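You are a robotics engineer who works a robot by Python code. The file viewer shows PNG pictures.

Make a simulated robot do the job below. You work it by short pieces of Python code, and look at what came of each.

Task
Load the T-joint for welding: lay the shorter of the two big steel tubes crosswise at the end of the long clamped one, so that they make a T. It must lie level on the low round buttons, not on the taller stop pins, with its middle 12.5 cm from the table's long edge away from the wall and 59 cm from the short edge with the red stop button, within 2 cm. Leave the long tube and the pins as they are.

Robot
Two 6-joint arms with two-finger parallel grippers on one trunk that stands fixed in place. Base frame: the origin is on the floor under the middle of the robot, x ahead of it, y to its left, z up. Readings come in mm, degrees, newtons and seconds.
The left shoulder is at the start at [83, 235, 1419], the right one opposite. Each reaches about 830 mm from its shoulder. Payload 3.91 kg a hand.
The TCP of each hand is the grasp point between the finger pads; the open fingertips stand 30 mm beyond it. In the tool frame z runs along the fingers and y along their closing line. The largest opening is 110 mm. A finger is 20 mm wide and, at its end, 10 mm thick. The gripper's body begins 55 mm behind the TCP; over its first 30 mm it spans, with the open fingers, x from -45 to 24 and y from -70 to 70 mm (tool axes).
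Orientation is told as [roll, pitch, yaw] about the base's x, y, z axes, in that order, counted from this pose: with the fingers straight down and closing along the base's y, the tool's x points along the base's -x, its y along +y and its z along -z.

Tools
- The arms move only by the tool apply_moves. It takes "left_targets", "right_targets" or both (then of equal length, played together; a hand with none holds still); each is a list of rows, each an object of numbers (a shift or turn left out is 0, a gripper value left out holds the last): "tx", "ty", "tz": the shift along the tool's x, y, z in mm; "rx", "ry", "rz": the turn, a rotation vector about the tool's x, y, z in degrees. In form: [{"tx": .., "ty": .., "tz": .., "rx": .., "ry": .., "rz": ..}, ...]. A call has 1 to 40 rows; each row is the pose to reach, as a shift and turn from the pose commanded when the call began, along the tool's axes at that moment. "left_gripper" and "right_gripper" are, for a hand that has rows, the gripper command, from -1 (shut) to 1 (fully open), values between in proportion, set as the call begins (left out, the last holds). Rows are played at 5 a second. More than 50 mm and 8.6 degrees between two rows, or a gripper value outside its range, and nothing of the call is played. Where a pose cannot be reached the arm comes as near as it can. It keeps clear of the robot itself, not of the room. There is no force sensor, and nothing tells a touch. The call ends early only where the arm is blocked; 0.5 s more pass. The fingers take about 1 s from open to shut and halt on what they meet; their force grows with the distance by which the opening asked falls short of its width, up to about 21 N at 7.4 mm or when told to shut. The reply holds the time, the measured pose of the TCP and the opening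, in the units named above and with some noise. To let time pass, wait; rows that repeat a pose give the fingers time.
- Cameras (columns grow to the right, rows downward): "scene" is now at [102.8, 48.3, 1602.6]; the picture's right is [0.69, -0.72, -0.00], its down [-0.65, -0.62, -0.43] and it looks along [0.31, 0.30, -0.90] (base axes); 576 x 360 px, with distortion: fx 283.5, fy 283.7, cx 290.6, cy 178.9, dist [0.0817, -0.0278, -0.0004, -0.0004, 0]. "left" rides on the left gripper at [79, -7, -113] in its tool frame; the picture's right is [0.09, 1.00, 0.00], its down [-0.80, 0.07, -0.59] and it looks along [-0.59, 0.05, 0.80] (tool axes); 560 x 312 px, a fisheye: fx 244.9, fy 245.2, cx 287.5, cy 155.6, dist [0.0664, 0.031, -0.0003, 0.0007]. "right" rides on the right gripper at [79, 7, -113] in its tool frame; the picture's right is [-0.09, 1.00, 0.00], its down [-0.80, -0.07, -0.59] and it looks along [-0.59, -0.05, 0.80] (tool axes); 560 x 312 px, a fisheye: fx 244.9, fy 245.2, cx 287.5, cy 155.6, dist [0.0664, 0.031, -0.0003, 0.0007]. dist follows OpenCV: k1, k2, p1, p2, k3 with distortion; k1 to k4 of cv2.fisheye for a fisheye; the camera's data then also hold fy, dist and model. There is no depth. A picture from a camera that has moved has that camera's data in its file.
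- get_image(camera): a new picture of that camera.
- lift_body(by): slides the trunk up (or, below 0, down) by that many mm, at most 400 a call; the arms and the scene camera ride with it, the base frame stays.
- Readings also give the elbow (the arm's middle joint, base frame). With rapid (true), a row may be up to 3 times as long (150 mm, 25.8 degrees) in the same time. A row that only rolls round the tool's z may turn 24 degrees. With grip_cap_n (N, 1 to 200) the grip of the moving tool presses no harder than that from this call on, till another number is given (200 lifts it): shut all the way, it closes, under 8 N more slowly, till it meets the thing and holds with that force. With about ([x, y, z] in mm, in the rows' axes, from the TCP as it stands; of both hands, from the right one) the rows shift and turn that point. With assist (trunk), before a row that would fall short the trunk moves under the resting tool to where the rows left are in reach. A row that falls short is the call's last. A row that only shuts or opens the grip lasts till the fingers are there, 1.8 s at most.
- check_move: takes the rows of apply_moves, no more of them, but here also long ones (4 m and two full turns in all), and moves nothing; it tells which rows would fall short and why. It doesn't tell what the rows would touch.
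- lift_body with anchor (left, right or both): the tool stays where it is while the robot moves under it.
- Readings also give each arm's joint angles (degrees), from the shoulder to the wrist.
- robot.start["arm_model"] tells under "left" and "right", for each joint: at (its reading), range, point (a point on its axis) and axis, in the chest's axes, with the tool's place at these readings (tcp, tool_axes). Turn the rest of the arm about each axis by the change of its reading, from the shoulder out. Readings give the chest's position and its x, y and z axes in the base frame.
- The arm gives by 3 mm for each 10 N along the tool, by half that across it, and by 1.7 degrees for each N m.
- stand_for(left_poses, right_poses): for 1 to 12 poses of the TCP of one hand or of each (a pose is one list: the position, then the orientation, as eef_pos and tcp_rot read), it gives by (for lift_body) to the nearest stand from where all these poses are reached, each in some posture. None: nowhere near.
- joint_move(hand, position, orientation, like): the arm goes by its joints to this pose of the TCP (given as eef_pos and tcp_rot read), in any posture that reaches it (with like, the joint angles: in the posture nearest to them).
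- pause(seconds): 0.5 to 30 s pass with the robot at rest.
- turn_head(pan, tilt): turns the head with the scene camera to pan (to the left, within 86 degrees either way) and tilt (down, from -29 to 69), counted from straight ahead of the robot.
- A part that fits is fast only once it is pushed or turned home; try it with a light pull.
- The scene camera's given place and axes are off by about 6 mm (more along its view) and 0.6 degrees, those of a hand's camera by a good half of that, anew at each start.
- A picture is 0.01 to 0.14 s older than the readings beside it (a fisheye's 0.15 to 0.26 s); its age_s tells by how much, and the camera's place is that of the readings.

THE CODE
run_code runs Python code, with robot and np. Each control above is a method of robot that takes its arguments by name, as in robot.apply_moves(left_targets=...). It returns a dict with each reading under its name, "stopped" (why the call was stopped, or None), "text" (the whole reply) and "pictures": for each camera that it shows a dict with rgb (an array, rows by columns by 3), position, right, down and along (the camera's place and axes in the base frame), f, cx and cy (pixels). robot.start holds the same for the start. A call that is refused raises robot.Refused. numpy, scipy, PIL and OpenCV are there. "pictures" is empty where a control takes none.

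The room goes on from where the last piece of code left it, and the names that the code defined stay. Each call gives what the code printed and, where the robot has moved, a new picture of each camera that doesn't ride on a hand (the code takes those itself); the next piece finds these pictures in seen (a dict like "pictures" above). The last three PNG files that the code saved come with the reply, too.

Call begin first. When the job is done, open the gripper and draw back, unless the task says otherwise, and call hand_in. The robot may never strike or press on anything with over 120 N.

Request:
begin()

```text
The code runs in /workdir/runs/start0.
clock: 0.0
left_eef_pos: [430.6, 445.8, 1084.8]
left_tcp_rot: [-0.1, 0.1, 0.0]
left_gripper_width: 109.9
left_joint angles: [9.6, 48.7, 0.0, 105.1, 51.7, -108.8, 14.3]
left_elbow: [151.1, 496.8, 1194.5]
right_eef_pos: [601.5, 90.6, 1214.9]
right_tcp_rot: [0.0, 0.2, -0.2]
right_gripper_width: 110.1
right_joint angles: [68.6, -21.1, 0.0, 52.0, -0.2, -116.3, 32.6]
right_elbow: [367.9, -55.3, 1298.1]
trunk travel left (down, up): [-914.0, 26.0]
chest position: [6.3, 3.9, 1418.9]
chest axes: [[1.0, -0.0002, -0.0041], [0.0002, 1.0, -0.0027], [0.0041, 0.0027, 1.0]]
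head pan, tilt: [43.7, 64.5]
at 0 s; pictures: scene
```

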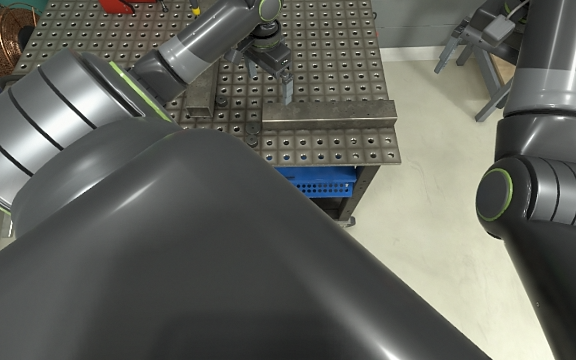

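```python
import numpy as np, cv2
from PIL import Image
print(robot.start.keys())
for k,v in robot.start.items():
    if k not in('pictures',): print(k, v)
def save(p,name,s=2):
    im=Image.fromarray(p['rgb']); im=im.resize((im.width*s,im.height*s),Image.LANCZOS); im.save(name)
for c in ['scene','left','right']:
    r=robot.get_image(camera=c)
    p=r['pictures'][c]
    print(c,{k:v for k,v in p.items() if k!='rgb'})
    save(p,c+'.png')
```

```text
dict_keys(['stopped', 'text', 'clock', 'left_eef_pos', 'left_tcp_rot', 'left_gripper_width', 'left_joint angles', 'left_elbow', 'right_eef_pos', 'right_tcp_rot', 'right_gripper_width', 'right_joint angles', 'right_elbow', 'trunk travel left (down, up)', 'chest position', 'chest axes', 'head pan, tilt', 'pictures', 'arm_model'])
stopped None
text clock: 0.0
left_eef_pos: [430.6, 445.8, 1084.8]
left_tcp_rot: [-0.1, 0.1, 0.0]
left_gripper_width: 109.9
left_joint angles: [9.6, 48.7, 0.0, 105.1, 51.7, -108.8, 14.3]
left_elbow: [151.1, 496.8, 1194.5]
right_eef_pos: [601.5, 90.6, 1214.9]
right_tcp_rot: [0.0, 0.2, -0.2]
right_gripper_width: 110.1
right_joint angles: [68.6, -21.1, 0.0, 52.0, -0.2, -116.3, 32.6]
right_elbow: [367.9, -55.3, 1298.1]
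trunk travel left (down, up): [-914.0, 26.0]
chest position: [6.3, 3.9, 1418.9]
chest axes: [[1.0, -0.0002, -0.0041], [0.0002, 1.0, -0.0027], [0.0041, 0.0027, 1.0]]
head pan, tilt: [43.7, 64.5]
clock 0.0
left_eef_pos [430.6, 445.8, 1084.8]
left_tcp_rot [-0.1, 0.1, 0.0]
left_gripper_width 109.9
left_joint angles [9.6, 48.7, 0.0, 105.1, 51.7, -108.8, 14.3]
left_elbow [151.1, 496.8, 1194.5]
right_eef_pos [601.5, 90.6, 1214.9]
right_tcp_rot [0.0, 0.2, -0.2]
right_gripper_width 110.1
right_joint angles [68.6, -21.1, 0.0, 52.0, -0.2, -116.3, 32.6]
right_elbow [367.9, -55.3, 1298.1]
trunk travel left (down, up) [-914.0, 26.0]
chest position [6.3, 3.9, 1418.9]
chest axes [[1.0, -0.0002, -0.0041], [0.0002, 1.0, -0.0027], [0.0041, 0.0027, 1.0]]
head pan, tilt [43.7, 64.5]
arm_model {'left': {'at': [9.6, 48.71, 0.0, 105.06, 51.71, -108.8, 14.27], 'range': [[-66.0, 170.0], [-23.0, 147.0], [0.0, 0.0], [2.0, 144.0], [-164.0, 164.0], [-115.0, 115.0], [-172.0, 172.0]], 'point': [[74.2, 161.2, 0.9], [77.0, 231.2, 1.4], [91.8, 310.0, -66.5], [145.8, 492.9, -221.4], [238.6, 485.4, -202.7], [419.0, 439.0, -138.0], [419.4, 439.2, -193.0]], 'axis': [[0.001, -0.9682, -0.25], [0.9853, -0.0417, 0.1655], [0.0, 0.0, 0.0], [0.0973, -0.6598, -0.7451], [-0.915, 0.2352, -0.3277], [-0.247, -0.969, -0.0057], [-0.007, -0.0041, 1.0]], 'slides': [False, False, False, False, False, False, False], 'tcp': [420.4, 439.8, -328.0], 'tool_axes': [[-1.0, 0.0005, -0.007], [0.0005, 1.0, 0.0041], [0.007, 0.0041, -1.0]]}, 'right': {'at': [68.59, -21.05, 0.0, 52.04, -0.18, -116.27, 32.62], 'range': [[-66.0, 170.0], [-23.0, 147.0], [0.0, 0.0], [2.0, 144.0], [-164.0, 164.0], [-115.0, 115.0], [-172.0, 172.0]], 'point': [[74.2, -168.8, 0.1], [90.2, -236.1, 10.6], [170.1, -184.8, -34.3], [363.8, -60.6, -120.8], [441.2, -11.1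, -96.9], [589.7, 83.6, -8.2], [590.0, 83.8, -63.2]], 'axis': [[-0.001, -0.9696, 0.2448], [-0.3613, -0.2279, -0.9042], [0.0, 0.0, 0.0], [0.539, -0.8423, -0.003], [0.7529, 0.4802, 0.4501], [0.5378, -0.8431, -0.0002], [0.0069, 0.0047, -1.0]], 'slides': [False, False, False, False, False, False, False], 'tcp': [591.0, 84.5, -198.2], 'tool_axes': [[-1.0, 0.0016, -0.0069], [0.0015, 1.0, 0.0047], [0.0069, 0.0047, -1.0]]}}
scene {'position': array([ 102.8,   48.3, 1602.6]), 'right': array([ 0.6907, -0.7231, -0.0009]), 'down': array([-0.6543, -0.6244, -0.4265]), 'along': array([ 0.3079,  0.2952, -0.9045]), 'f': 283.5, 'cx': 290.6, 'cy': 178.9, 'fy': 283.7, 'dist': array([ 0.0817, -0.0278, -0.0004, -0.0004,  0.    ]), 'model': 'radial', 'age_s': 0.073}
left {'position': array([ 350.4,  438.1, 1197.7]), 'right': array([-0.0873,  0.9962, -0.0014]), 'down': array([0.8015, 0.071 , 0.5937]), 'along': array([ 0.5915,  0.0507, -0.8047]), 'f': 244.9, 'cx': 287.5, 'cy': 155.6, 'fy': 245.2, 'dist': array([ 0.0664,  0.031 , -0.0003,  0.0007]), 'model': 'fisheye', 'age_s': 0.202}
right {'position': array([ 523.6,   97.8, 1328.3]), 'right': array([ 0.0898,  0.996 , -0.001 ]), 'down': array([ 0.8012, -0.0716,  0.5941]), 'along': array([ 0.5916, -0.0542, -0.8045]), 'f': 244.9, 'cx': 287.5, 'cy': 155.6, 'fy': 245.2, 'dist': array([ 0.0664,  0.031 , -0.0003,  0.0007]), 'model': 'fisheye', 'age_s': 0.166}
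at 0 s; pictures: scene.png, left.png, right.png
```

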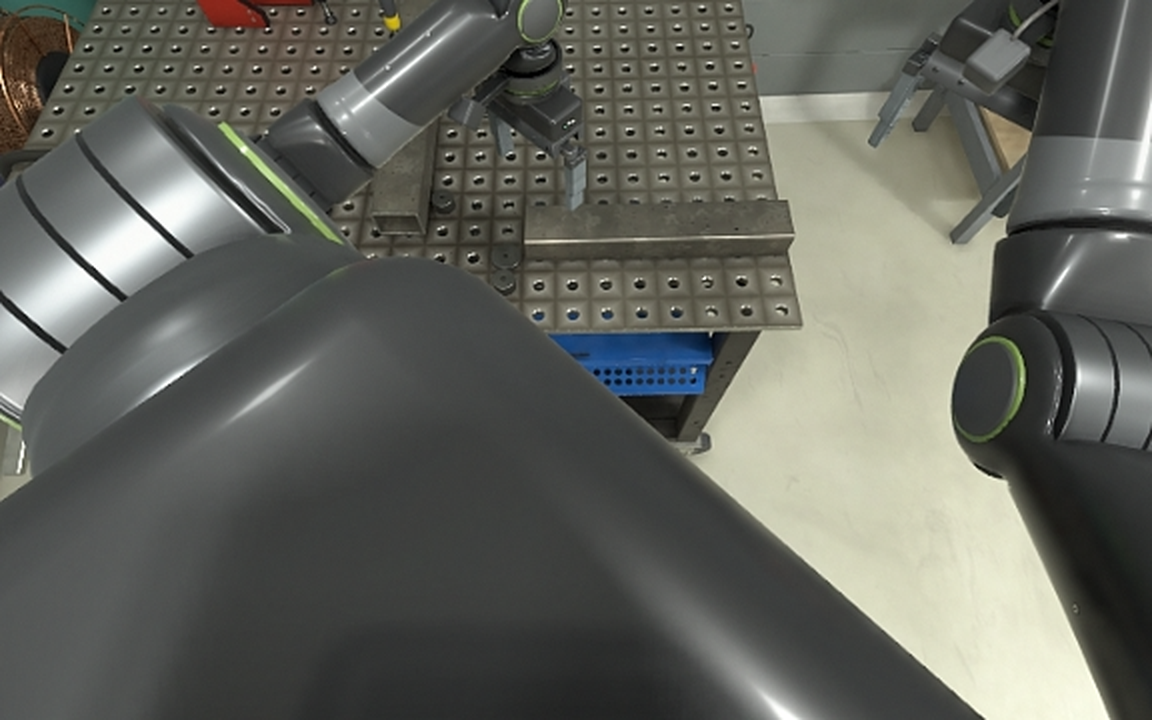

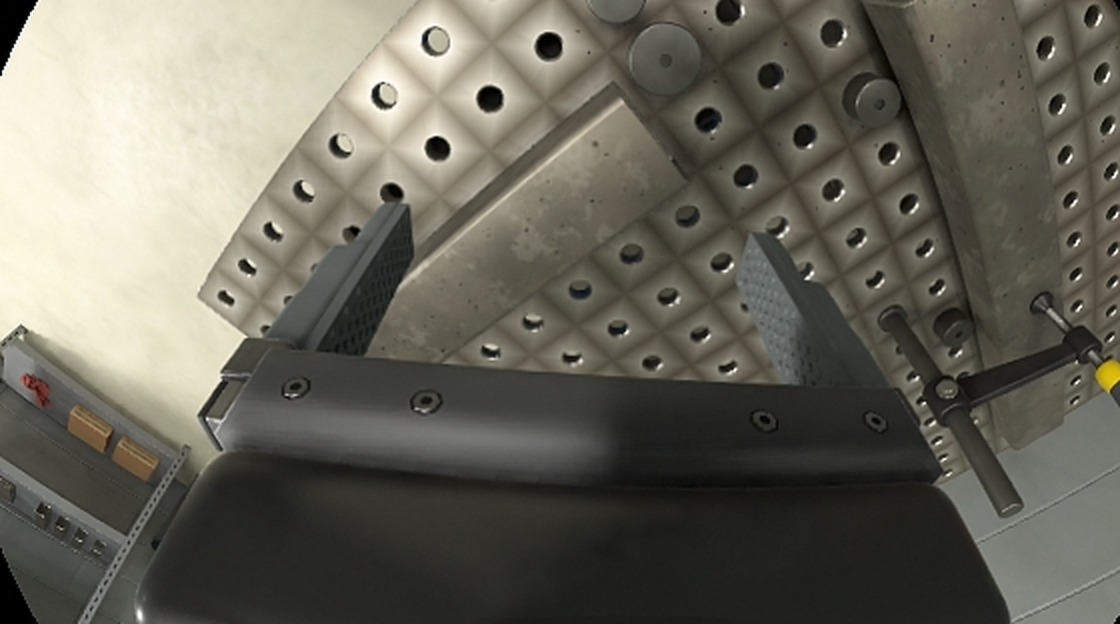

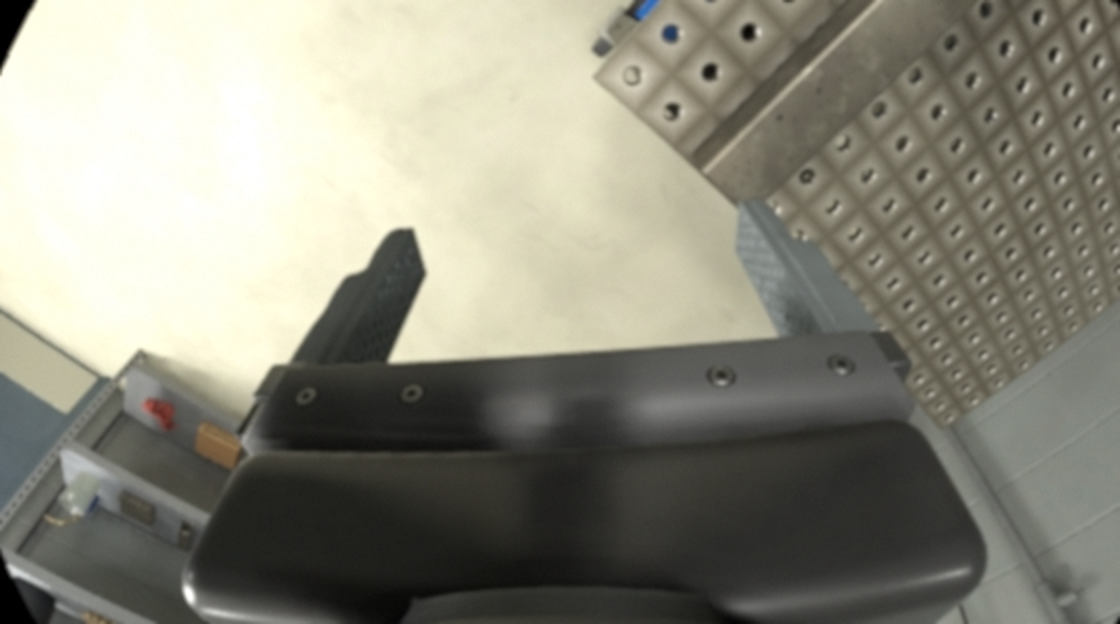

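```python
from scipy.spatial.transform import Rotation as Rot
def Kmat(p): return np.array([[p['f'],0,p['cx']],[0,p['fy'],p['cy']],[0,0,1.]])
def Rcam(p):
    R=np.stack([p['right'],p['down'],p['along']],1).astype(float)
    u,s,vt=np.linalg.svd(R); return u@vt
def proj(p,P):
    P=np.atleast_2d(np.array(P,float)); c=(P-p['position'])@Rcam(p)
    d=p['dist']
    if p['model']=='fisheye':
        r=np.hypot(c[:,0],c[:,1]); th=np.arctan2(r,c[:,2])
        td=th*(1+d[0]*th**2+d[1]*th**4+d[2]*th**6+d[3]*th**8)
        s=td/np.maximum(r,1e-9); x=c[:,0]*s; y=c[:,1]*s
    else:
        z=np.where(c[:,2]>1,c[:,2],np.nan)
        a=c[:,0]/z;b=c[:,1]/z;r2=a*a+b*b
        r2=np.where(r2<2.2,r2,np.nan)
        k=1+d[0]*r2+d[1]*r2**2+d[4]*r2**3
        x=a*k+2*d[2]*a*b+d[3]*(r2+2*a*a); y=b*k+d[2]*(r2+2*b*b)+2*d[3]*a*b
    return np.stack([p['f']*x+p['cx'],p['fy']*y+p['cy']],1)
def rays(p,uv):
    uv=np.atleast_2d(np.array(uv,float)); d=np.array(p['dist'],float)
    if p['model']=='fisheye':
        x=(uv[:,0]-p['cx'])/p['f'];y=(uv[:,1]-p['cy'])/p['fy'];td=np.hypot(x,y);th=td.copy()
        for i in range(20):
            f=th*(1+d[0]*th**2+d[1]*th**4+d[2]*th**6+d[3]*th**8)-td
            df=1+3*d[0]*th**2+5*d[1]*th**4+7*d[2]*th**6+9*d[3]*th**8
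            th-=f/df
        s=np.sin(th)/np.maximum(td,1e-9); c=np.stack([x*s,y*s,np.cos(th)],1)
    else:
        n=cv2.undistortPoints(uv.reshape(-1,1,2),Kmat(p),d).reshape(-1,2)
        c=np.c_[n,np.ones(len(n))]; c/=np.linalg.norm(c,axis=1)[:,None]
    return c@Rcam(p).T
def onz(p,uv,z):
    r=rays(p,uv); t=(z-p['position'][2])/r[:,2]; return p['position']+r*t[:,None]
def tri(obs):
    A=np.zeros((3,3));b=np.zeros(3)
    for p,uv in obs:
        r=rays(p,uv)[0];M=np.eye(3)-np.outer(r,r);A+=M;b+=M@p['position']
    X=np.linalg.solve(A,b)
    return X,[np.round(proj(p,X)[0]-uv,1) for p,uv in obs]
def pic(c):
    return robot.get_image(camera=c)['pictures'][c]
S0=pic('scene');L0=pic('left');R0=pic('right')
r=robot.turn_head(pan=45,tilt=42); print(r['text'])
S1=pic('scene'); save(S1,'s1.png')
r=robot.turn_head(pan=75,tilt=45)
S2=pic('scene'); save(S2,'s2.png')
```

```text
clock: 1.3
left_eef_pos: [430.4, 445.5, 1084.6]
left_tcp_rot: [-0.1, 0.1, 0.0]
left_gripper_width: 109.9
left_joint angles: [9.6, 48.7, 0.0, 105.0, 51.7, -108.9, 14.3]
left_elbow: [151.1, 496.8, 1194.5]
right_eef_pos: [601.3, 90.3, 1215.0]
right_tcp_rot: [-0.1, 0.2, -0.2]
right_gripper_width: 110.1
right_joint angles: [68.6, -21.0, 0.0, 52.1, -0.2, -116.4, 32.6]
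right_elbow: [367.9, -55.3, 1298.1]
trunk travel left (down, up): [-914.0, 26.0]
chest position: [6.3, 3.9, 1418.9]
chest axes: [[1.0, 0.0, -0.0041], [0.0, 1.0, -0.0026], [0.0041, 0.0026, 1.0]]
head pan, tilt: [45.0, 42.1]
at 3 s; pictures: scene, s1.png, s2.png
```

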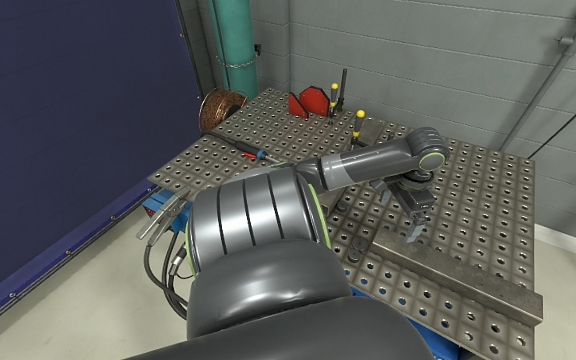

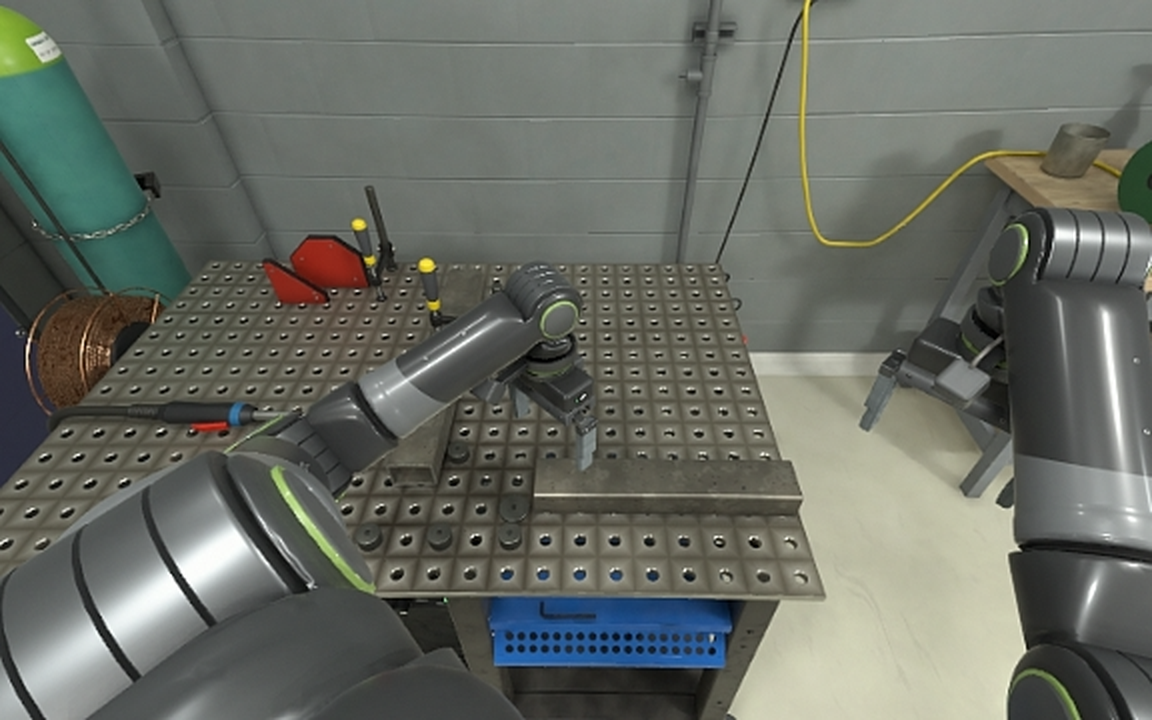

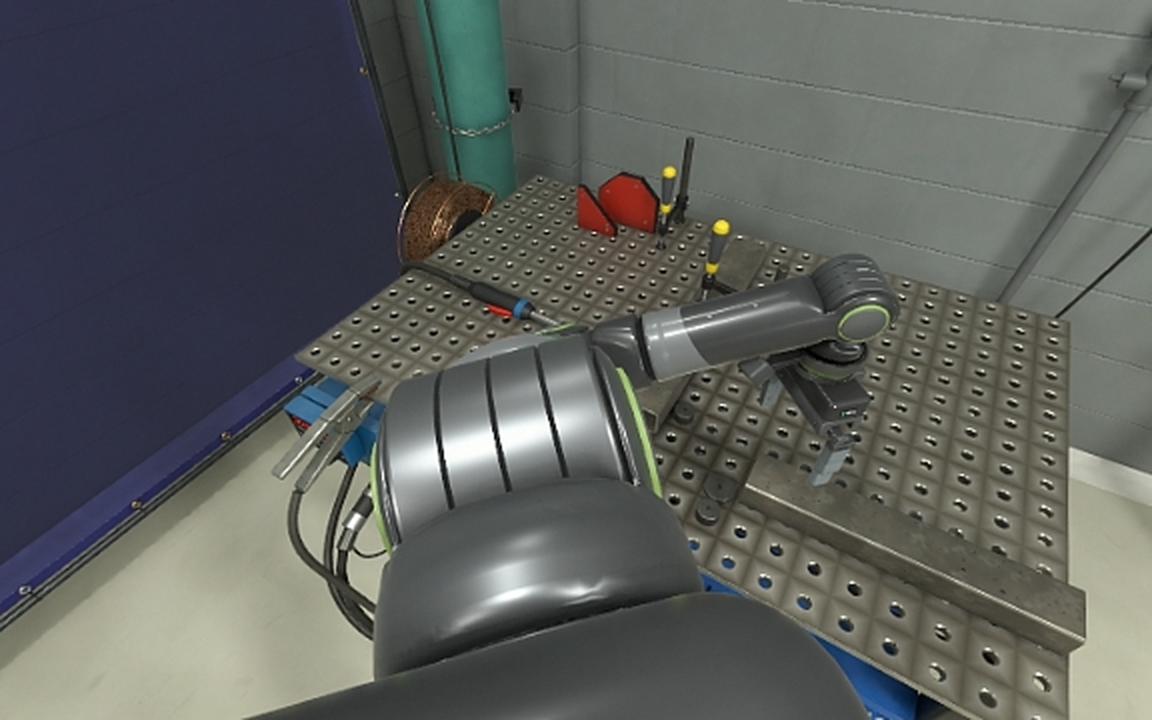

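```python
def h(u,v,s=2): return np.array([(u+0.5)/s-0.5,(v+0.5)/s-0.5])
print(tri([(S0,h(802,327)),(L0,h(198,294)),(R0,h(594,75)),(S1,h(826,596))]))
print(tri([(S0,h(781,311)),(L0,h(226,296)),(R0,h(632,75)),(S1,h(801,577))]))
X,_=tri([(S0,h(781,311)),(L0,h(226,296)),(R0,h(632,75)),(S1,h(801,577))])
z=X[2]
print(onz(S1,[h(801,577),h(397,575),h(826,596),h(720,264),h(208,262)],z))
```

```text
(array([603.22752649,  96.83523735, 871.72013031]), [array([-2.6, -0.3]), array([-1.2,  0.9]), array([-5.5,  2.8]), array([-2.5, -1. ])])
(array([603.43065462, 132.18813271, 873.2727969 ]), [array([-2.1,  0.1]), array([-0.8,  1.6]), array([-4.9,  1.6]), array([-2.1, -1. ])])
[[ 604.74097755  126.82223388  873.2727969 ]
 [ 212.05779136  522.43788898  873.2727969 ]
 [ 604.51649402   90.85708553  873.2727969 ]
 [1180.77386775  659.24661491  873.2727969 ]
 [ 322.47728103 1516.94173886  873.2727969 ]]
at 3 s; pictures: none, as the robot has not moved
```

```python
R00=np.diag([-1.,1,-1])
def rpy2R(r): return Rot.from_euler('xyz',r,degrees=True).as_matrix()@R00
def R2rpy(R): return Rot.from_matrix(R@R00.T).as_euler('xyz',degrees=True)
T=dict(o=np.array([603.,94.,878.]),a=np.radians(45.))
def axes():
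    a=T['a']; v=np.array([np.cos(a),np.sin(a),0]); u=np.array([-np.sin(a),np.cos(a),0]); return u,v
def tb(u,v,w=0):
    U,V=axes(); return T['o']+np.multiply.outer(u,U)+np.multiply.outer(v,V)+np.multiply.outer(w+0*np.asarray(u),[0,0,1.])
def bt(P):
    U,V=axes(); d=np.asarray(P)-T['o']; return np.stack([d@U,d@V,d[...,2]],-1)
def rect(p,w=0,ur=(-50,900),vr=(-50,500),s=1.2,name=None,grid=True):
    us=np.arange(ur[1],ur[0],-1/s); vs=np.arange(vr[1],vr[0],-1/s)
    UU,VV=np.meshgrid(us,vs); P=tb(UU.ravel(),VV.ravel(),w)
    uv=np.nan_to_num(proj(p,P),nan=-10).astype(np.float32).reshape(UU.shape+(2,))
    im=cv2.remap(p['rgb'],uv[...,0],uv[...,1],cv2.INTER_CUBIC)
    if grid:
        im=im.copy()
        for u in range(int(np.ceil(ur[0]/50))*50,ur[1],50):
            x=int(round((ur[1]-u)*s)); cv2.line(im,(x,0),(x,8),(255,255,0),1); cv2.putText(im,str(u),(x-12,20),0,0.35,(255,255,0),1)
            for v in range(int(np.ceil(vr[0]/50))*50,vr[1],50):
                y=int(round((vr[1]-v)*s)); cv2.circle(im,(x,y),1,(0,255,255),-1)
        for v in range(int(np.ceil(vr[0]/50))*50,vr[1],50):
            y=int(round((vr[1]-v)*s)); cv2.line(im,(0,y),(8,y),(255,255,0),1); cv2.putText(im,str(v),(10,y+4),0,0.35,(255,255,0),1)
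    if name: Image.fromarray(im).save(name)
    return im
rect(S1,name='a.png');rect(L0,name='b.png')
X,e=tri([(S1,h(432,304)),(S2,h(712,268)),(L0,h(1108,375))]);print(bt(X),e)
state={}
def upd(r):
    for k in r:
        if k not in('pictures','text'): state[k]=r[k]
    return r
upd(robot.pause(seconds=0.5))
def cur(hand): return np.array(state[hand+'_eef_pos'],float), rpy2R(state[hand+'_tcp_rot'])
def rows_to(hand,pos,R,step=40,astep=7,n=None,start=None):
    p0,R0_=start if start is not None else cur(hand)
    d=R0_.T@(np.array(pos,float)-p0); rv=Rot.from_matrix(R0_.T@R).as_rotvec(degrees=True)
    if n is None: n=int(max(1,np.ceil(np.linalg.norm(d)/step),np.ceil(np.linalg.norm(rv)/astep)))
    return [dict(zip(['tx','ty','tz','rx','ry','rz'],[float(x) for x in np.r_[d,rv]*(i+1)/n])) for i in range(n)]
def chk(hand,pos,rpy):
    r=robot.check_move(**{hand+'_targets':rows_to(hand,pos,rpy2R(rpy))}); return r['text']
for pos,rpy in [(tb(590,125,230),[0,0,-45]),(tb(590,125,45),[0,0,-45]),(tb(210,150,35),[0,0,-45]),(tb(590,125,45),[0,0,135]),(tb(210,150,35),[0,0,135])]:
    print(pos,rpy,chk('left',pos,rpy))
```

```text
[579.5893302  424.89036455 162.085446  ] [array([0.5, 0.4]), array([-1.8,  0.3]), array([-0.9,  3.9])]
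[ 274.19534675  599.58134855 1108.        ] [0, 0, -45] left hand would fall short: row 7 (row 7: the arm can't take that pose from this posture; short by 31.0 mm and 6.0 degrees; no clear posture reaches the last pose from here; it does with the tool turned by [-11.0, 11.0, 0.0] degrees about the base axes; with assist the robot looks for a place from which the rows are in reach)
[274.19534675 599.58134855 923.        ] [0, 0, -45] every row is in reach
[560.57359313 348.55844123 913.        ] [0, 0, -45] every row is in reach
[274.19534675 599.58134855 923.        ] [0, 0, 135] every row is in reach
[560.57359313 348.55844123 913.        ] [0, 0, 135] every row is in reach
at 3 s; pictures: scene, a.png, b.png
```

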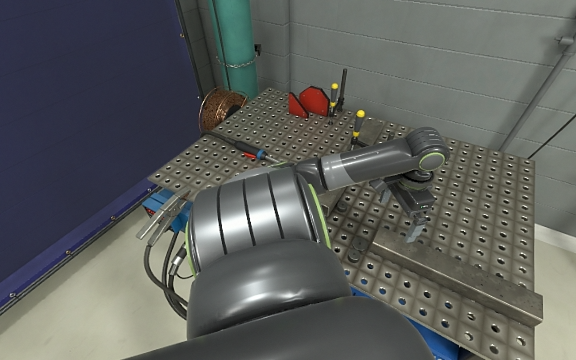

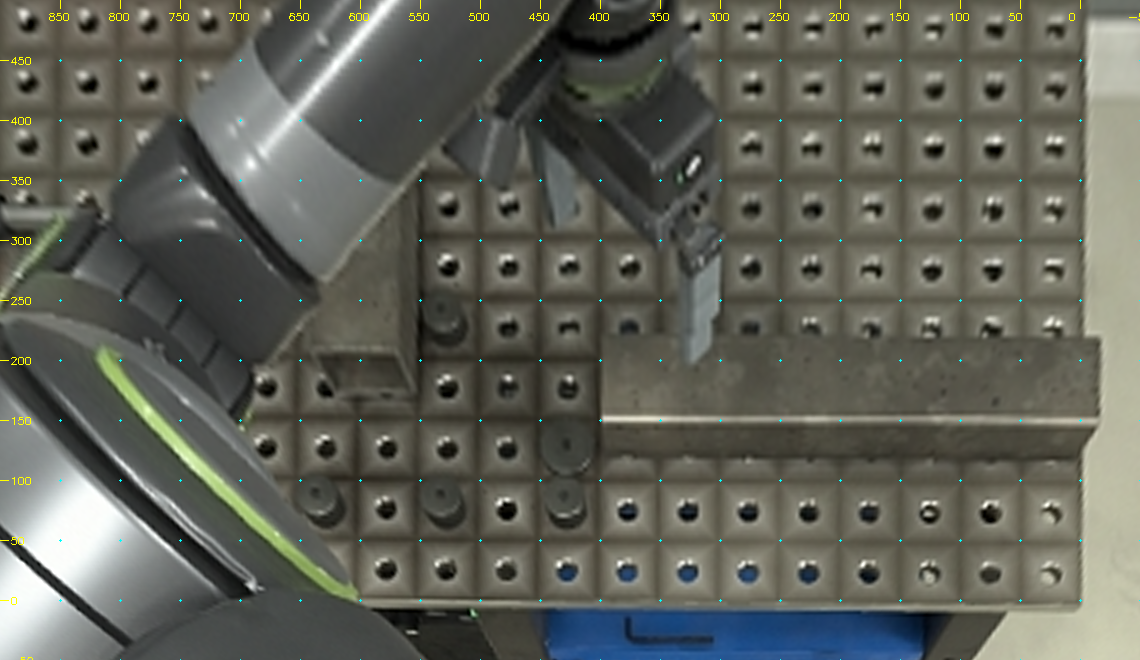

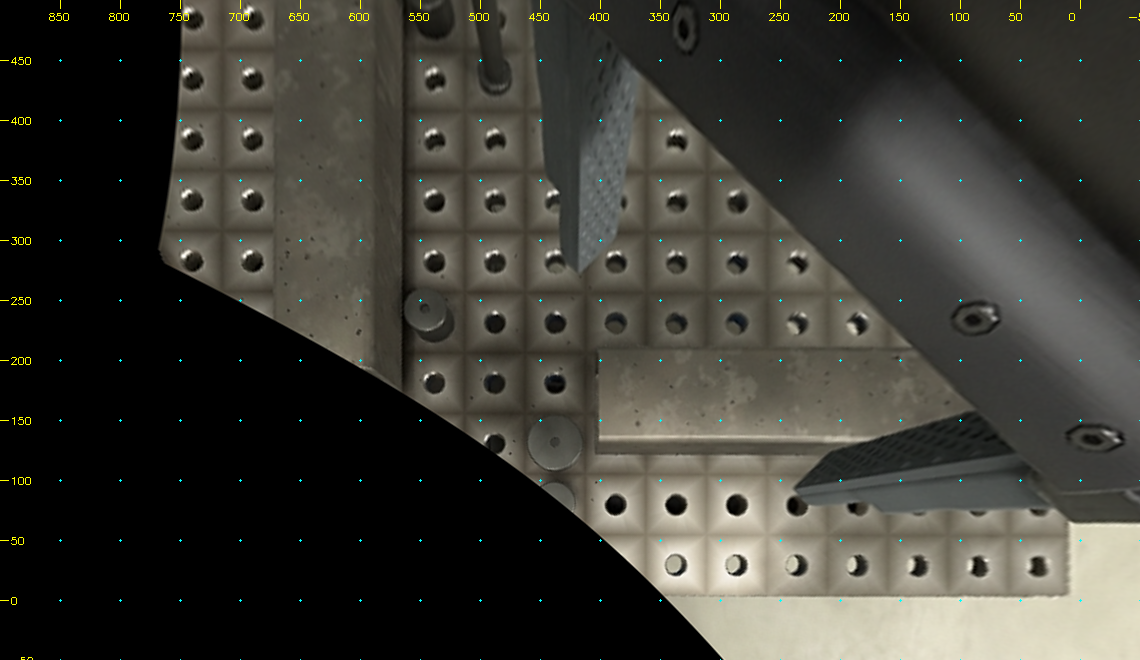

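```python
def go(hand,pos,rpy=None,R=None,grip=None,step=40,astep=7,n=None,check=True,hold=0,**kw):
    if R is None: R=rpy2R(rpy) if rpy is not None else cur(hand)[1]
    rows=rows_to(hand,pos,R,step,astep,n)
    rows+= [rows[-1]]*hold
    if check:
        t=robot.check_move(**{hand+'_targets':rows})['text']
        if 'every row is in reach' not in t: print('NOT MOVED',t); return None
    a={hand+'_targets':rows}
    if grip is not None: a[hand+'_gripper']=grip
    r=upd(robot.apply_moves(**a,**kw))
    print('stopped',r['stopped'],'tcp(tab)',np.round(bt(np.array(r[hand+'_eef_pos'])),1),'rot',r[hand+'_tcp_rot'],'w',r[hand+'_gripper_width'],'J',r[hand+'_joint angles'],'elb',r[hand+'_elbow'])
    return r
print(bt(cur('left')[0]))
views=[L0]
def snap(name=None,c='left'):
    robot.pause(seconds=0.5)
    r=robot.get_image(camera=c); p=r['pictures'][c]
    if c+'_eef_pos' in r: upd(r)
    p['tcp']=cur('left')[0];p['Rt']=cur('left')[1]
    if name: save(p,name)
    return p
if go('left',tb(540,150,210),[0,0,45]):
    L1=snap('l1.png'); rect(L1,name='b.png')
```

```text
[370.52395334 126.57211383 206.6       ]
stopped None tcp(tab) [541.8 150.8 209.8] rot [0.0, -0.1, 45.0] w 109.9 J [-20.4, 82.6, 0.0, 99.6, 79.9, -71.3, 49.9] elb [47.2, 582.7, 1376.5]
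at 5 s; pictures: scene, l1.png, b.png
```

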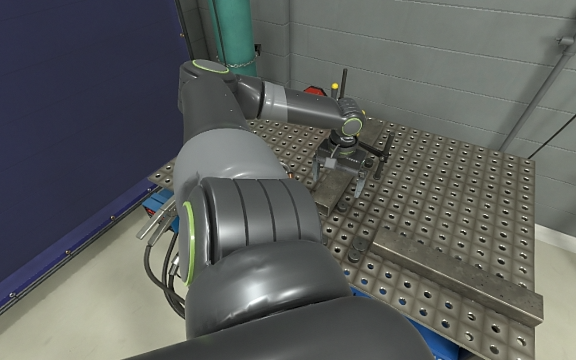

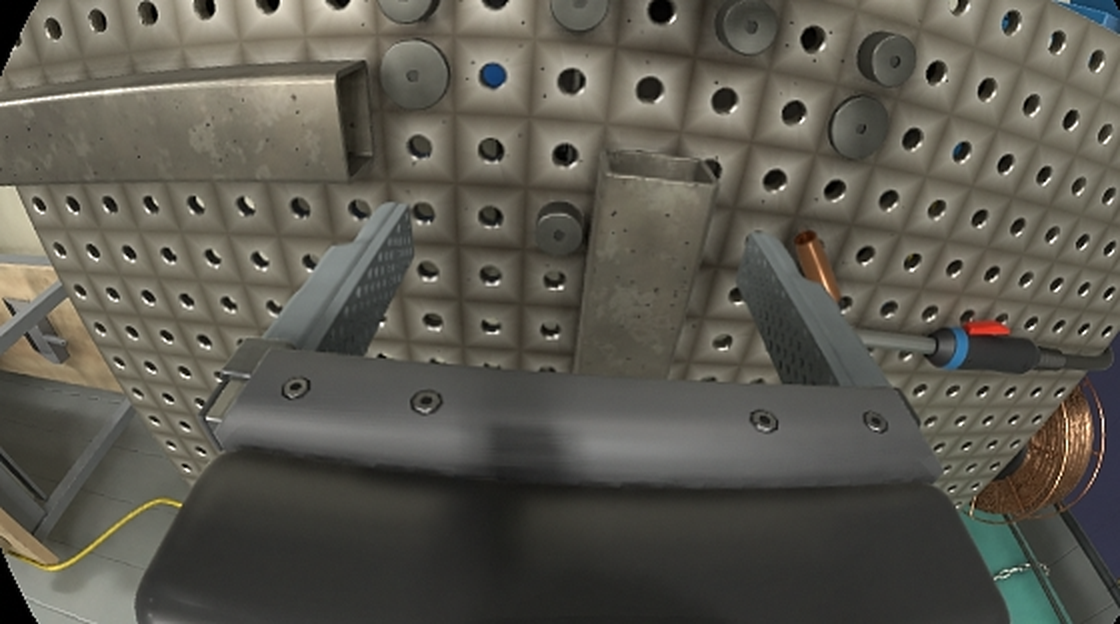

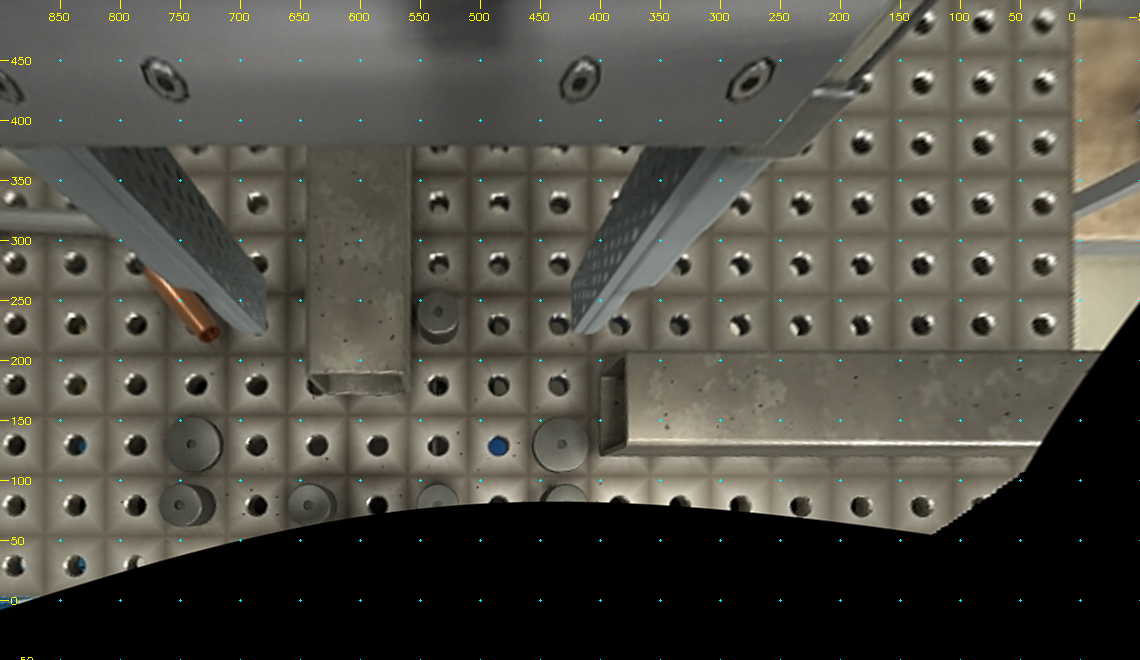

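```python
views=[L0,L1]
L0['tcp']=np.array(robot.start['left_eef_pos'],float);L0['Rt']=rpy2R(robot.start['left_tcp_rot'])
if go('left',tb(590,40,150),[0,0,45]):
    L2=snap('l2.png'); views.append(L2)
if go('left',tb(400,70,170),[0,0,45]):
    L3=snap('l3.png'); views.append(L3)
if go('left',tb(200,90,170),[0,0,45]):
    L4=snap('l4.png'); views.append(L4)
```

```text
stopped None tcp(tab) [590.2  38.  151. ] rot [0.0, 0.0, 45.0] w 109.9 J [-46.8, 85.3, 0.0, 113.0, 69.4, -48.8, 61.8] elb [-3.2, 575.5, 1416.9]
stopped None tcp(tab) [399.4  69.8 168.4] rot [0.0, 0.0, 45.0] w 109.9 J [-2.1, 47.4, 0.0, 114.0, 49.0, -103.8, 62.4] elb [88.7, 491.4, 1182.4]
NOT MOVED left hand would fall short: row 4, 5, 6 (row 4: joint 5 at its end (1 is at the shoulder); short by 33.0 mm and 0.0 degrees; no clear posture reaches the last pose from here; it does with the tool turned by [-11.0, -11.0, 0.0] degrees about the base axes; with assist the robot looks for a place from which the rows are in reach)
at 11 s; pictures: scene, l2.png, l3.png
```

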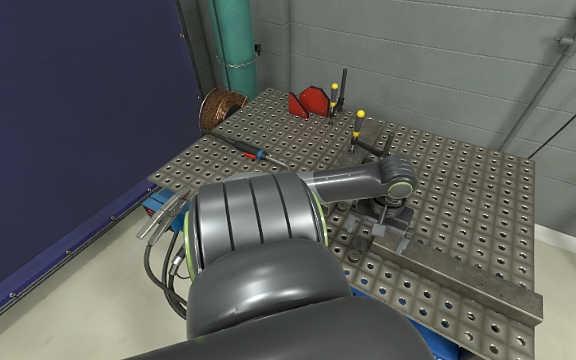

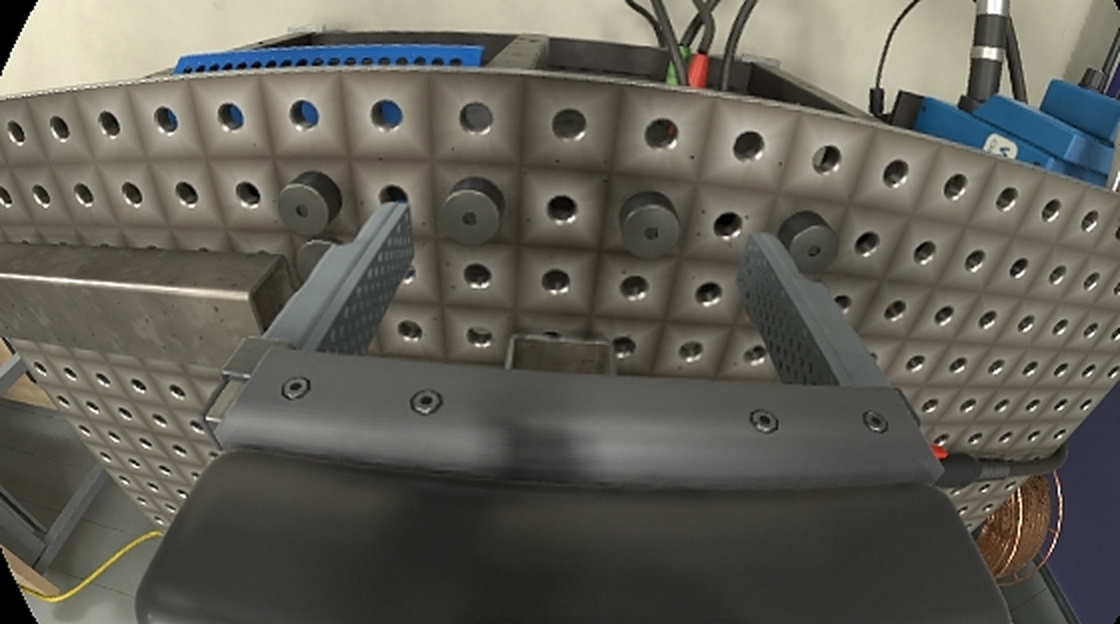

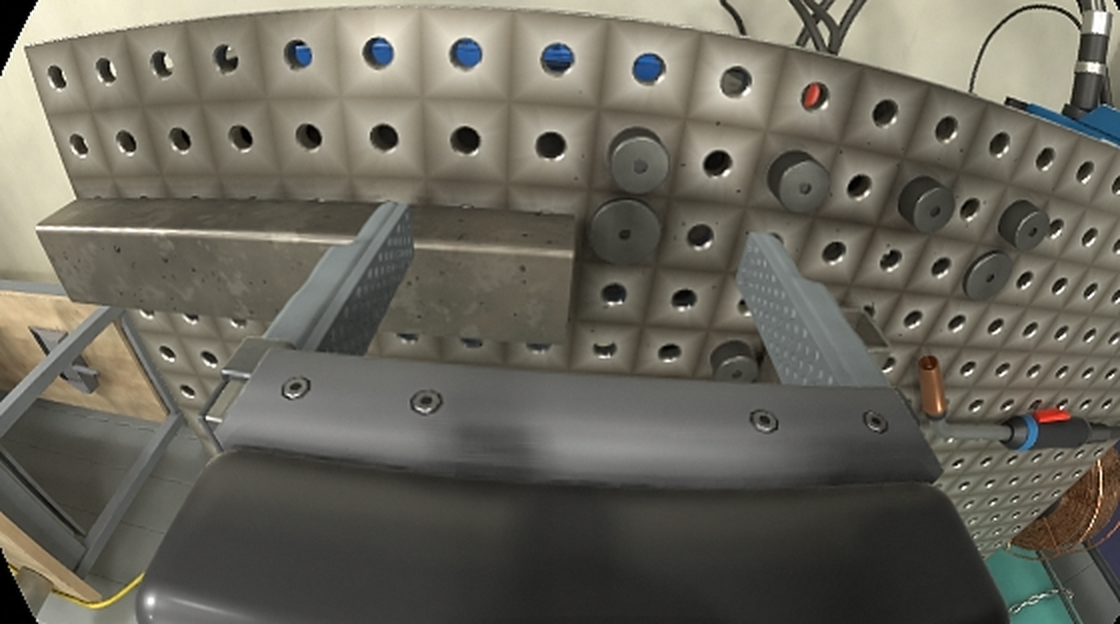

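```python
if go('left',tb(330,140,170),[0,0,0]):
    L4=snap('l4.png'); views.append(L4)
if go('left',tb(230,150,150),[0,0,-45]):
    L5=snap('l5.png'); views.append(L5)
if go('left',tb(450,130,160),[0,0,-45]):
    L6=snap('l6.png'); views.append(L6)
```

```text
stopped None tcp(tab) [328.3 142.6 171.9] rot [-0.2, 0.2, -0.1] w 109.9 J [15.5, 38.6, 0.0, 95.6, 40.3, -109.3, 7.6] elb [189.6, 450.5, 1162.6]
stopped None tcp(tab) [233.5 149.3 148.7] rot [0.1, 0.1, -44.9] w 109.9 J [26.1, 24.7, 0.0, 82.8, 24.8, -108.3, -41.5] elb [256.7, 371.6, 1142.9]
stopped None tcp(tab) [449.2 129.5 162.5] rot [0.2, 0.0, -44.9] w 109.9 J [-3.4, 56.9, 0.0, 102.1, 56.7, -93.0, -35.6] elb [82.8, 527.4, 1228.1]
at 18 s; pictures: scene, l4.png, l5.png, l6.png
```

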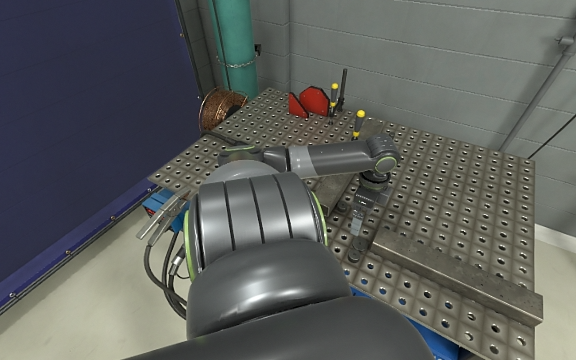

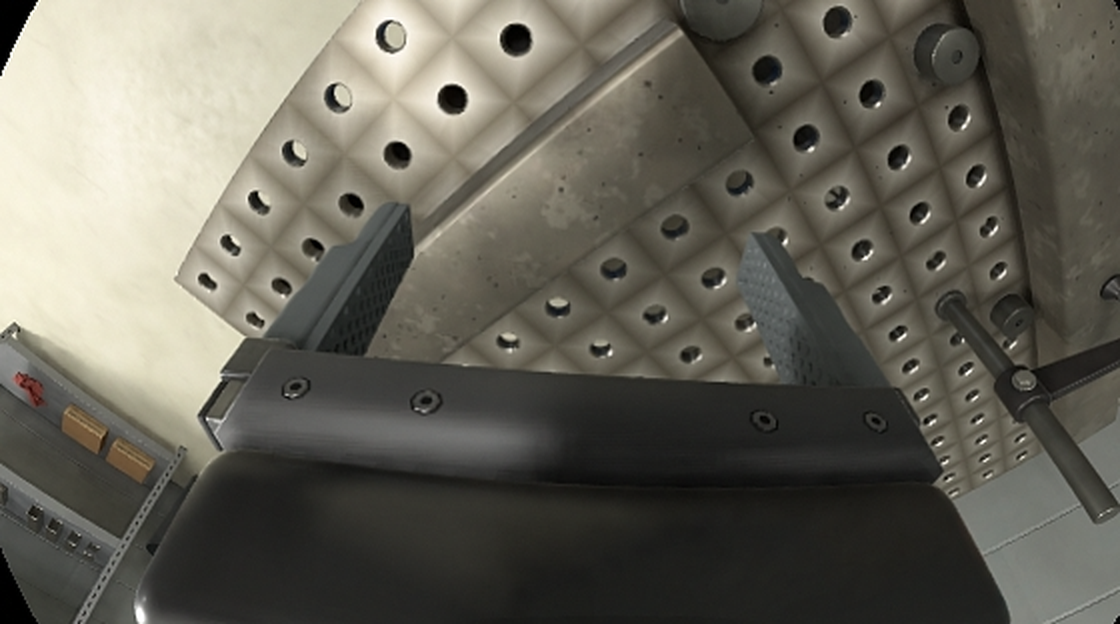

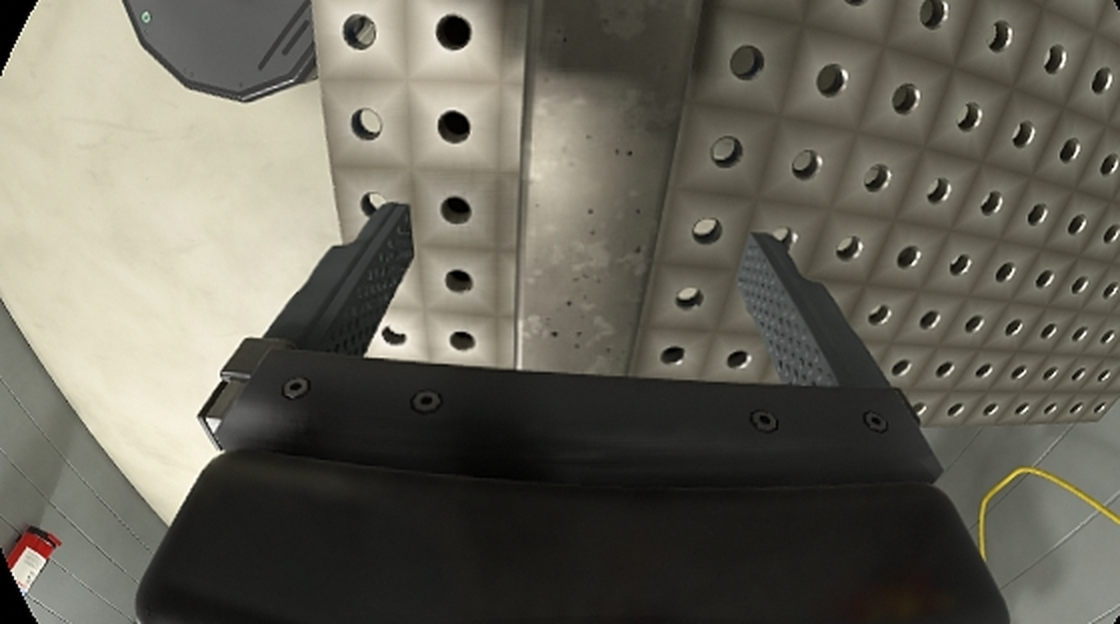

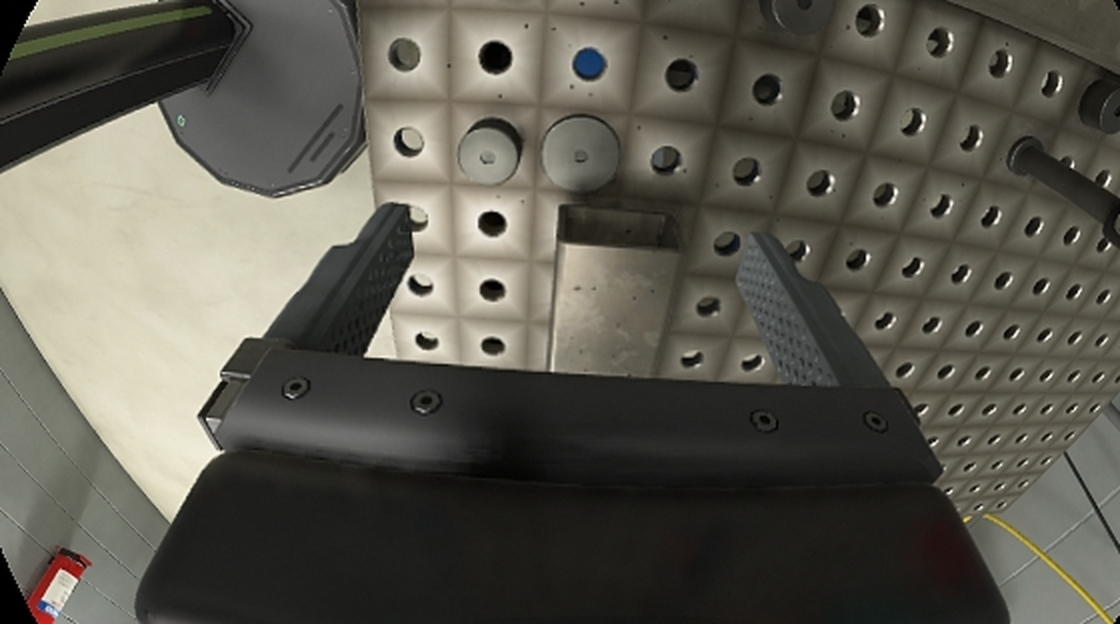

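```python
from scipy.optimize import least_squares
from scipy import ndimage as ndi
def gripmask():
    m=np.ones((312,560),np.uint8)
    poly=np.array([(0,624),(130,624),(150,520),(205,450),(195,410),(240,335),(270,335),(320,245),(385,195),(420,200),(420,260),(375,350),(770,375),(730,275),(745,225),(790,232),(835,285),(895,380),(950,465),(1015,624)])/2
    cv2.fillPoly(m,[poly.astype(np.int32)],0); return m
GM=gripmask()
def detect(p,search=12,mask=GM,thr=0.0,rad=8.3):
    s=2.;out=[]
    g=p['rgb'].astype(np.float32)
    half=search+13
    off=np.arange(-half,half+.01,1/s); DU,DV=np.meshgrid(off,off,indexing='ij')
    ko=np.arange(-11,11.01,1/s);KU,KV=np.meshgrid(ko,ko,indexing='ij');KR=np.hypot(KU,KV)+1e-6
    ring=np.exp(-(KR-rad)**2/2/0.8**2);ring/=ring.sum()
    c2=(KU**2-KV**2)/KR**2; s2=2*KU*KV/KR**2
    for u in range(25,1200,50):
        for v in range(25,800,50):
            P=tb(u,v,0); uv=proj(p,P)[0]
            if not np.all(np.isfinite(uv)) or not(8<uv[0]<p['rgb'].shape[1]-8 and 8<uv[1]<p['rgb'].shape[0]-8): continue
            if mask is not None and not mask[int(uv[1]),int(uv[0])]: continue
            d=P-p['position']; 
            if -d[2]/np.linalg.norm(d)<0.55: continue
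            q=np.nan_to_num(proj(p,tb(u+DU.ravel(),v+DV.ravel(),0))).astype(np.float32).reshape(DU.shape+(2,))
            im=cv2.remap(g,q[...,0],q[...,1],cv2.INTER_CUBIC,borderMode=cv2.BORDER_REPLICATE)
            A=np.zeros(DU.shape);B=np.zeros(DU.shape)
            for c in range(3):
                gu=ndi.gaussian_filter(im[...,c],1.2,order=(1,0));gv=ndi.gaussian_filter(im[...,c],1.2,order=(0,1))
                m=np.hypot(gu,gv)+1e-6; wv=np.minimum(m,5)/m**2
                A+=(gu*gu-gv*gv)*wv;B+=2*gu*gv*wv
            sc=cv2.filter2D(A,-1,ring*c2)+cv2.filter2D(B,-1,ring*s2)
            sc[np.maximum(abs(DU),abs(DV))>search]=-9
            i=np.unravel_index(sc.argmax(),sc.shape)
            if sc[i]>thr: out.append((u,v,*proj(p,tb(u+DU[i],v+DV[i],0))[0],sc[i],DU[i],DV[i]))
    return np.array(out)
T['o']=tb(9,4,0)
for p in views:
    D=detect(p,thr=6); p['D']=D
    print(len(D),np.round(np.median(D[:,4:],0),1),np.round(np.percentile(D[:,5:],[10,90],axis=0).ravel(),1))
def withpose(p,x):
    q=dict(p); R=Rot.from_rotvec(x[3:6]).as_matrix()@Rcam(p)
    q['position']=p['position']+x[:3];q['right'],q['down'],q['along']=R.T; return q
def pnp(p,D):
    f=lambda x:(proj(withpose(p,x),tb(D[:,0],D[:,1],0))-D[:,2:4]).ravel()
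    r=least_squares(f,np.zeros(6),loss='soft_l1',f_scale=0.5,x_scale=[1,1,1,.003,.003,.003])
    r=least_squares(f,r.x,loss='cauchy',f_scale=0.4,x_scale=[1,1,1,.003,.003,.003])
    e=np.linalg.norm(f(r.x).reshape(-1,2),axis=1)
    return withpose(p,r.x),r.x,e
for p in views:
    q,x,e=pnp(p,p['D']); print(np.round(x[:3],1),np.round(np.degrees(x[3:]),2),np.round(np.median(e),2),(e<1).sum(),len(e))
```

```text
41 [11.1  3.   1. ] [ 2.  -0.5  4.5  2.5]
67 [11.1  1.  -0.5] [-0.5 -1.   2.5  0. ]
38 [11.4  1.5 -0.5] [ 1.  -1.   2.   0.5]
41 [11.5  2.  -0.5] [ 1.  -2.   4.5  0.5]
40 [11.2  2.   1.5] [ 0.5 -0.5  3.   3. ]
37 [10.9  2.5  4.5] [1.5 3.  3.  5.5]
38 [11.3  4.   4. ] [3.5 3.5 5.  5.2]
[ 0.8 -2.6 -1.9] [-0.01 -0.26  0.12] 0.29 41 41
[ 0.8 -0.2 -1.2] [ 0.05 -0.09  0.07] 0.22 64 67
[ 1.1 -0.4 -0.3] [-0.04 -0.08  0.14] 0.21 38 38
[ 1.4  0.2 -1.3] [-0.13 -0.16  0.15] 0.19 40 41
[-0.1 -2.3 -2.9] [ 0.03 -0.3   0.11] 0.29 37 40
[-1.2 -4.6 -2.2] [ 0.   -0.17  0.04] 0.24 36 37
[ 0.8 -5.4 -0.4] [-0.11  0.04  0.05] 0.22 37 38
at 18 s; pictures: none, as the robot has not moved
```

```python
def mount(p,m):
    # m: offsets in nominal camera frame
    q=dict(p); Rc=Rcam(p); R=Rc@Rot.from_rotvec(m[3:6]).as_matrix()
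    q['position']=p['position']+Rc@m[:3];q['right'],q['down'],q['along']=R.T; return q
def joint(views):
    o0=T['o'].copy();a0=T['a']
    def f(x):
        T['o']=o0+x[:3];T['a']=a0+x[3]; res=[]
        for i,p in enumerate(views):
            D=p['D']; y=x[10+6*i:16+6*i]
            q=withpose(mount(p,x[4:10]),y)
            e=(proj(q,tb(D[:,0],D[:,1],0))-D[:,2:4]).ravel()/0.3
            res.append(np.sign(e)*np.sqrt(2*np.log1p(e*e/2)))
            res.append(y[:3]/0.5);res.append(y[3:]/np.radians(0.12))
        res.append(x[4:7]/3);res.append(x[7:10]/np.radians(0.4))
        return np.concatenate(res)
    xs=np.r_[1,1,1,.003,[1,1,1,.003,.003,.003]*(len(views)+1)]
    r=least_squares(f,np.zeros(10+6*len(views)),x_scale=xs); f(r.x); return r.x
x=joint(views); M=x[4:10]
print(T,np.degrees(T['a']),M[:3],np.degrees(M[3:]))
for i in range(len(views)): print(np.round(x[10+6*i:13+6*i],1),np.round(np.degrees(x[13+6*i:16+6*i]),2))
def refine(p,use_mount=True,mask=GM,verbose=True):
    q=mount(p,M) if use_mount else p
    D=detect(q,search=6 if use_mount else 14,thr=6,mask=mask); q2,x,e=pnp(q,D)
    if verbose: print('refine',np.round(x[:3],1),np.round(np.degrees(x[3:]),2),np.round(np.median(e),2),(e<1).sum(),len(e))
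    return q2
V=[refine(p) for p in views]
p=mount(L6,M)
im=cv2.resize(p['rgb'],None,fx=4,fy=4,interpolation=cv2.INTER_CUBIC)
for sy in(-1,1):
  for xx in(-10,10):
    for yy in(55,65):
      for zz in (30,):
        uv=proj(p,p['tcp']+p['Rt']@np.array([xx,sy*yy,zz]))[0]; cv2.circle(im,tuple(int(round(c)) for c in (uv+.5)*4-.5),2,(255,0,0),-1)
Image.fromarray(im[300:800,600:1750]).save('a.png')
```

```text
{'o': array([600.88024101, 104.70859839, 879.34487347]), 'a': np.float64(0.7839006401316815)} 44.914198237148916 [-1.00855521  2.49441719  1.897451  ] [-0.10680312 -0.04331367 -0.04602178]
[-0.   0.2 -0.2] [ 0.02 -0.06  0.02]
[ 0.1 -0.   0.2] [ 0.02  0.02 -0.03]
[-0.  -0.2  0.8] [-0.03 -0.02  0.04]
[0.2 0.1 0. ] [-0.12 -0.09  0.05]
[-0.3  0.3 -0.9] [0.07 0.03 0.03]
[-0.5  0.  -0.4] [ 0.1  -0.01 -0.06]
[ 0.5 -0.4  0.5] [-0.05 -0.04 -0.05]
refine [-0.3  0.  -0.4] [ 0.03 -0.12  0.03] 0.32 41 41
refine [0.2 0.1 0.3] [-0.01  0.04 -0.03] 0.21 65 67
refine [0.3 0.2 1.2] [-0.11  0.05  0.04] 0.2 38 38
refine [0.4 0.7 0.2] [-0.21 -0.04  0.03] 0.25 40 42
refine [-1.1  0.2 -1.4] [ 0.07 -0.13  0.03] 0.31 37 40
refine [-1.1 -0.8 -0.8] [ 0.21 -0.13 -0.02] 0.23 34 35
refine [ 1.2 -0.8  1.2] [ 0.02  0.13 -0.04] 0.24 37 38
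at 18 s; pictures: a.png
```

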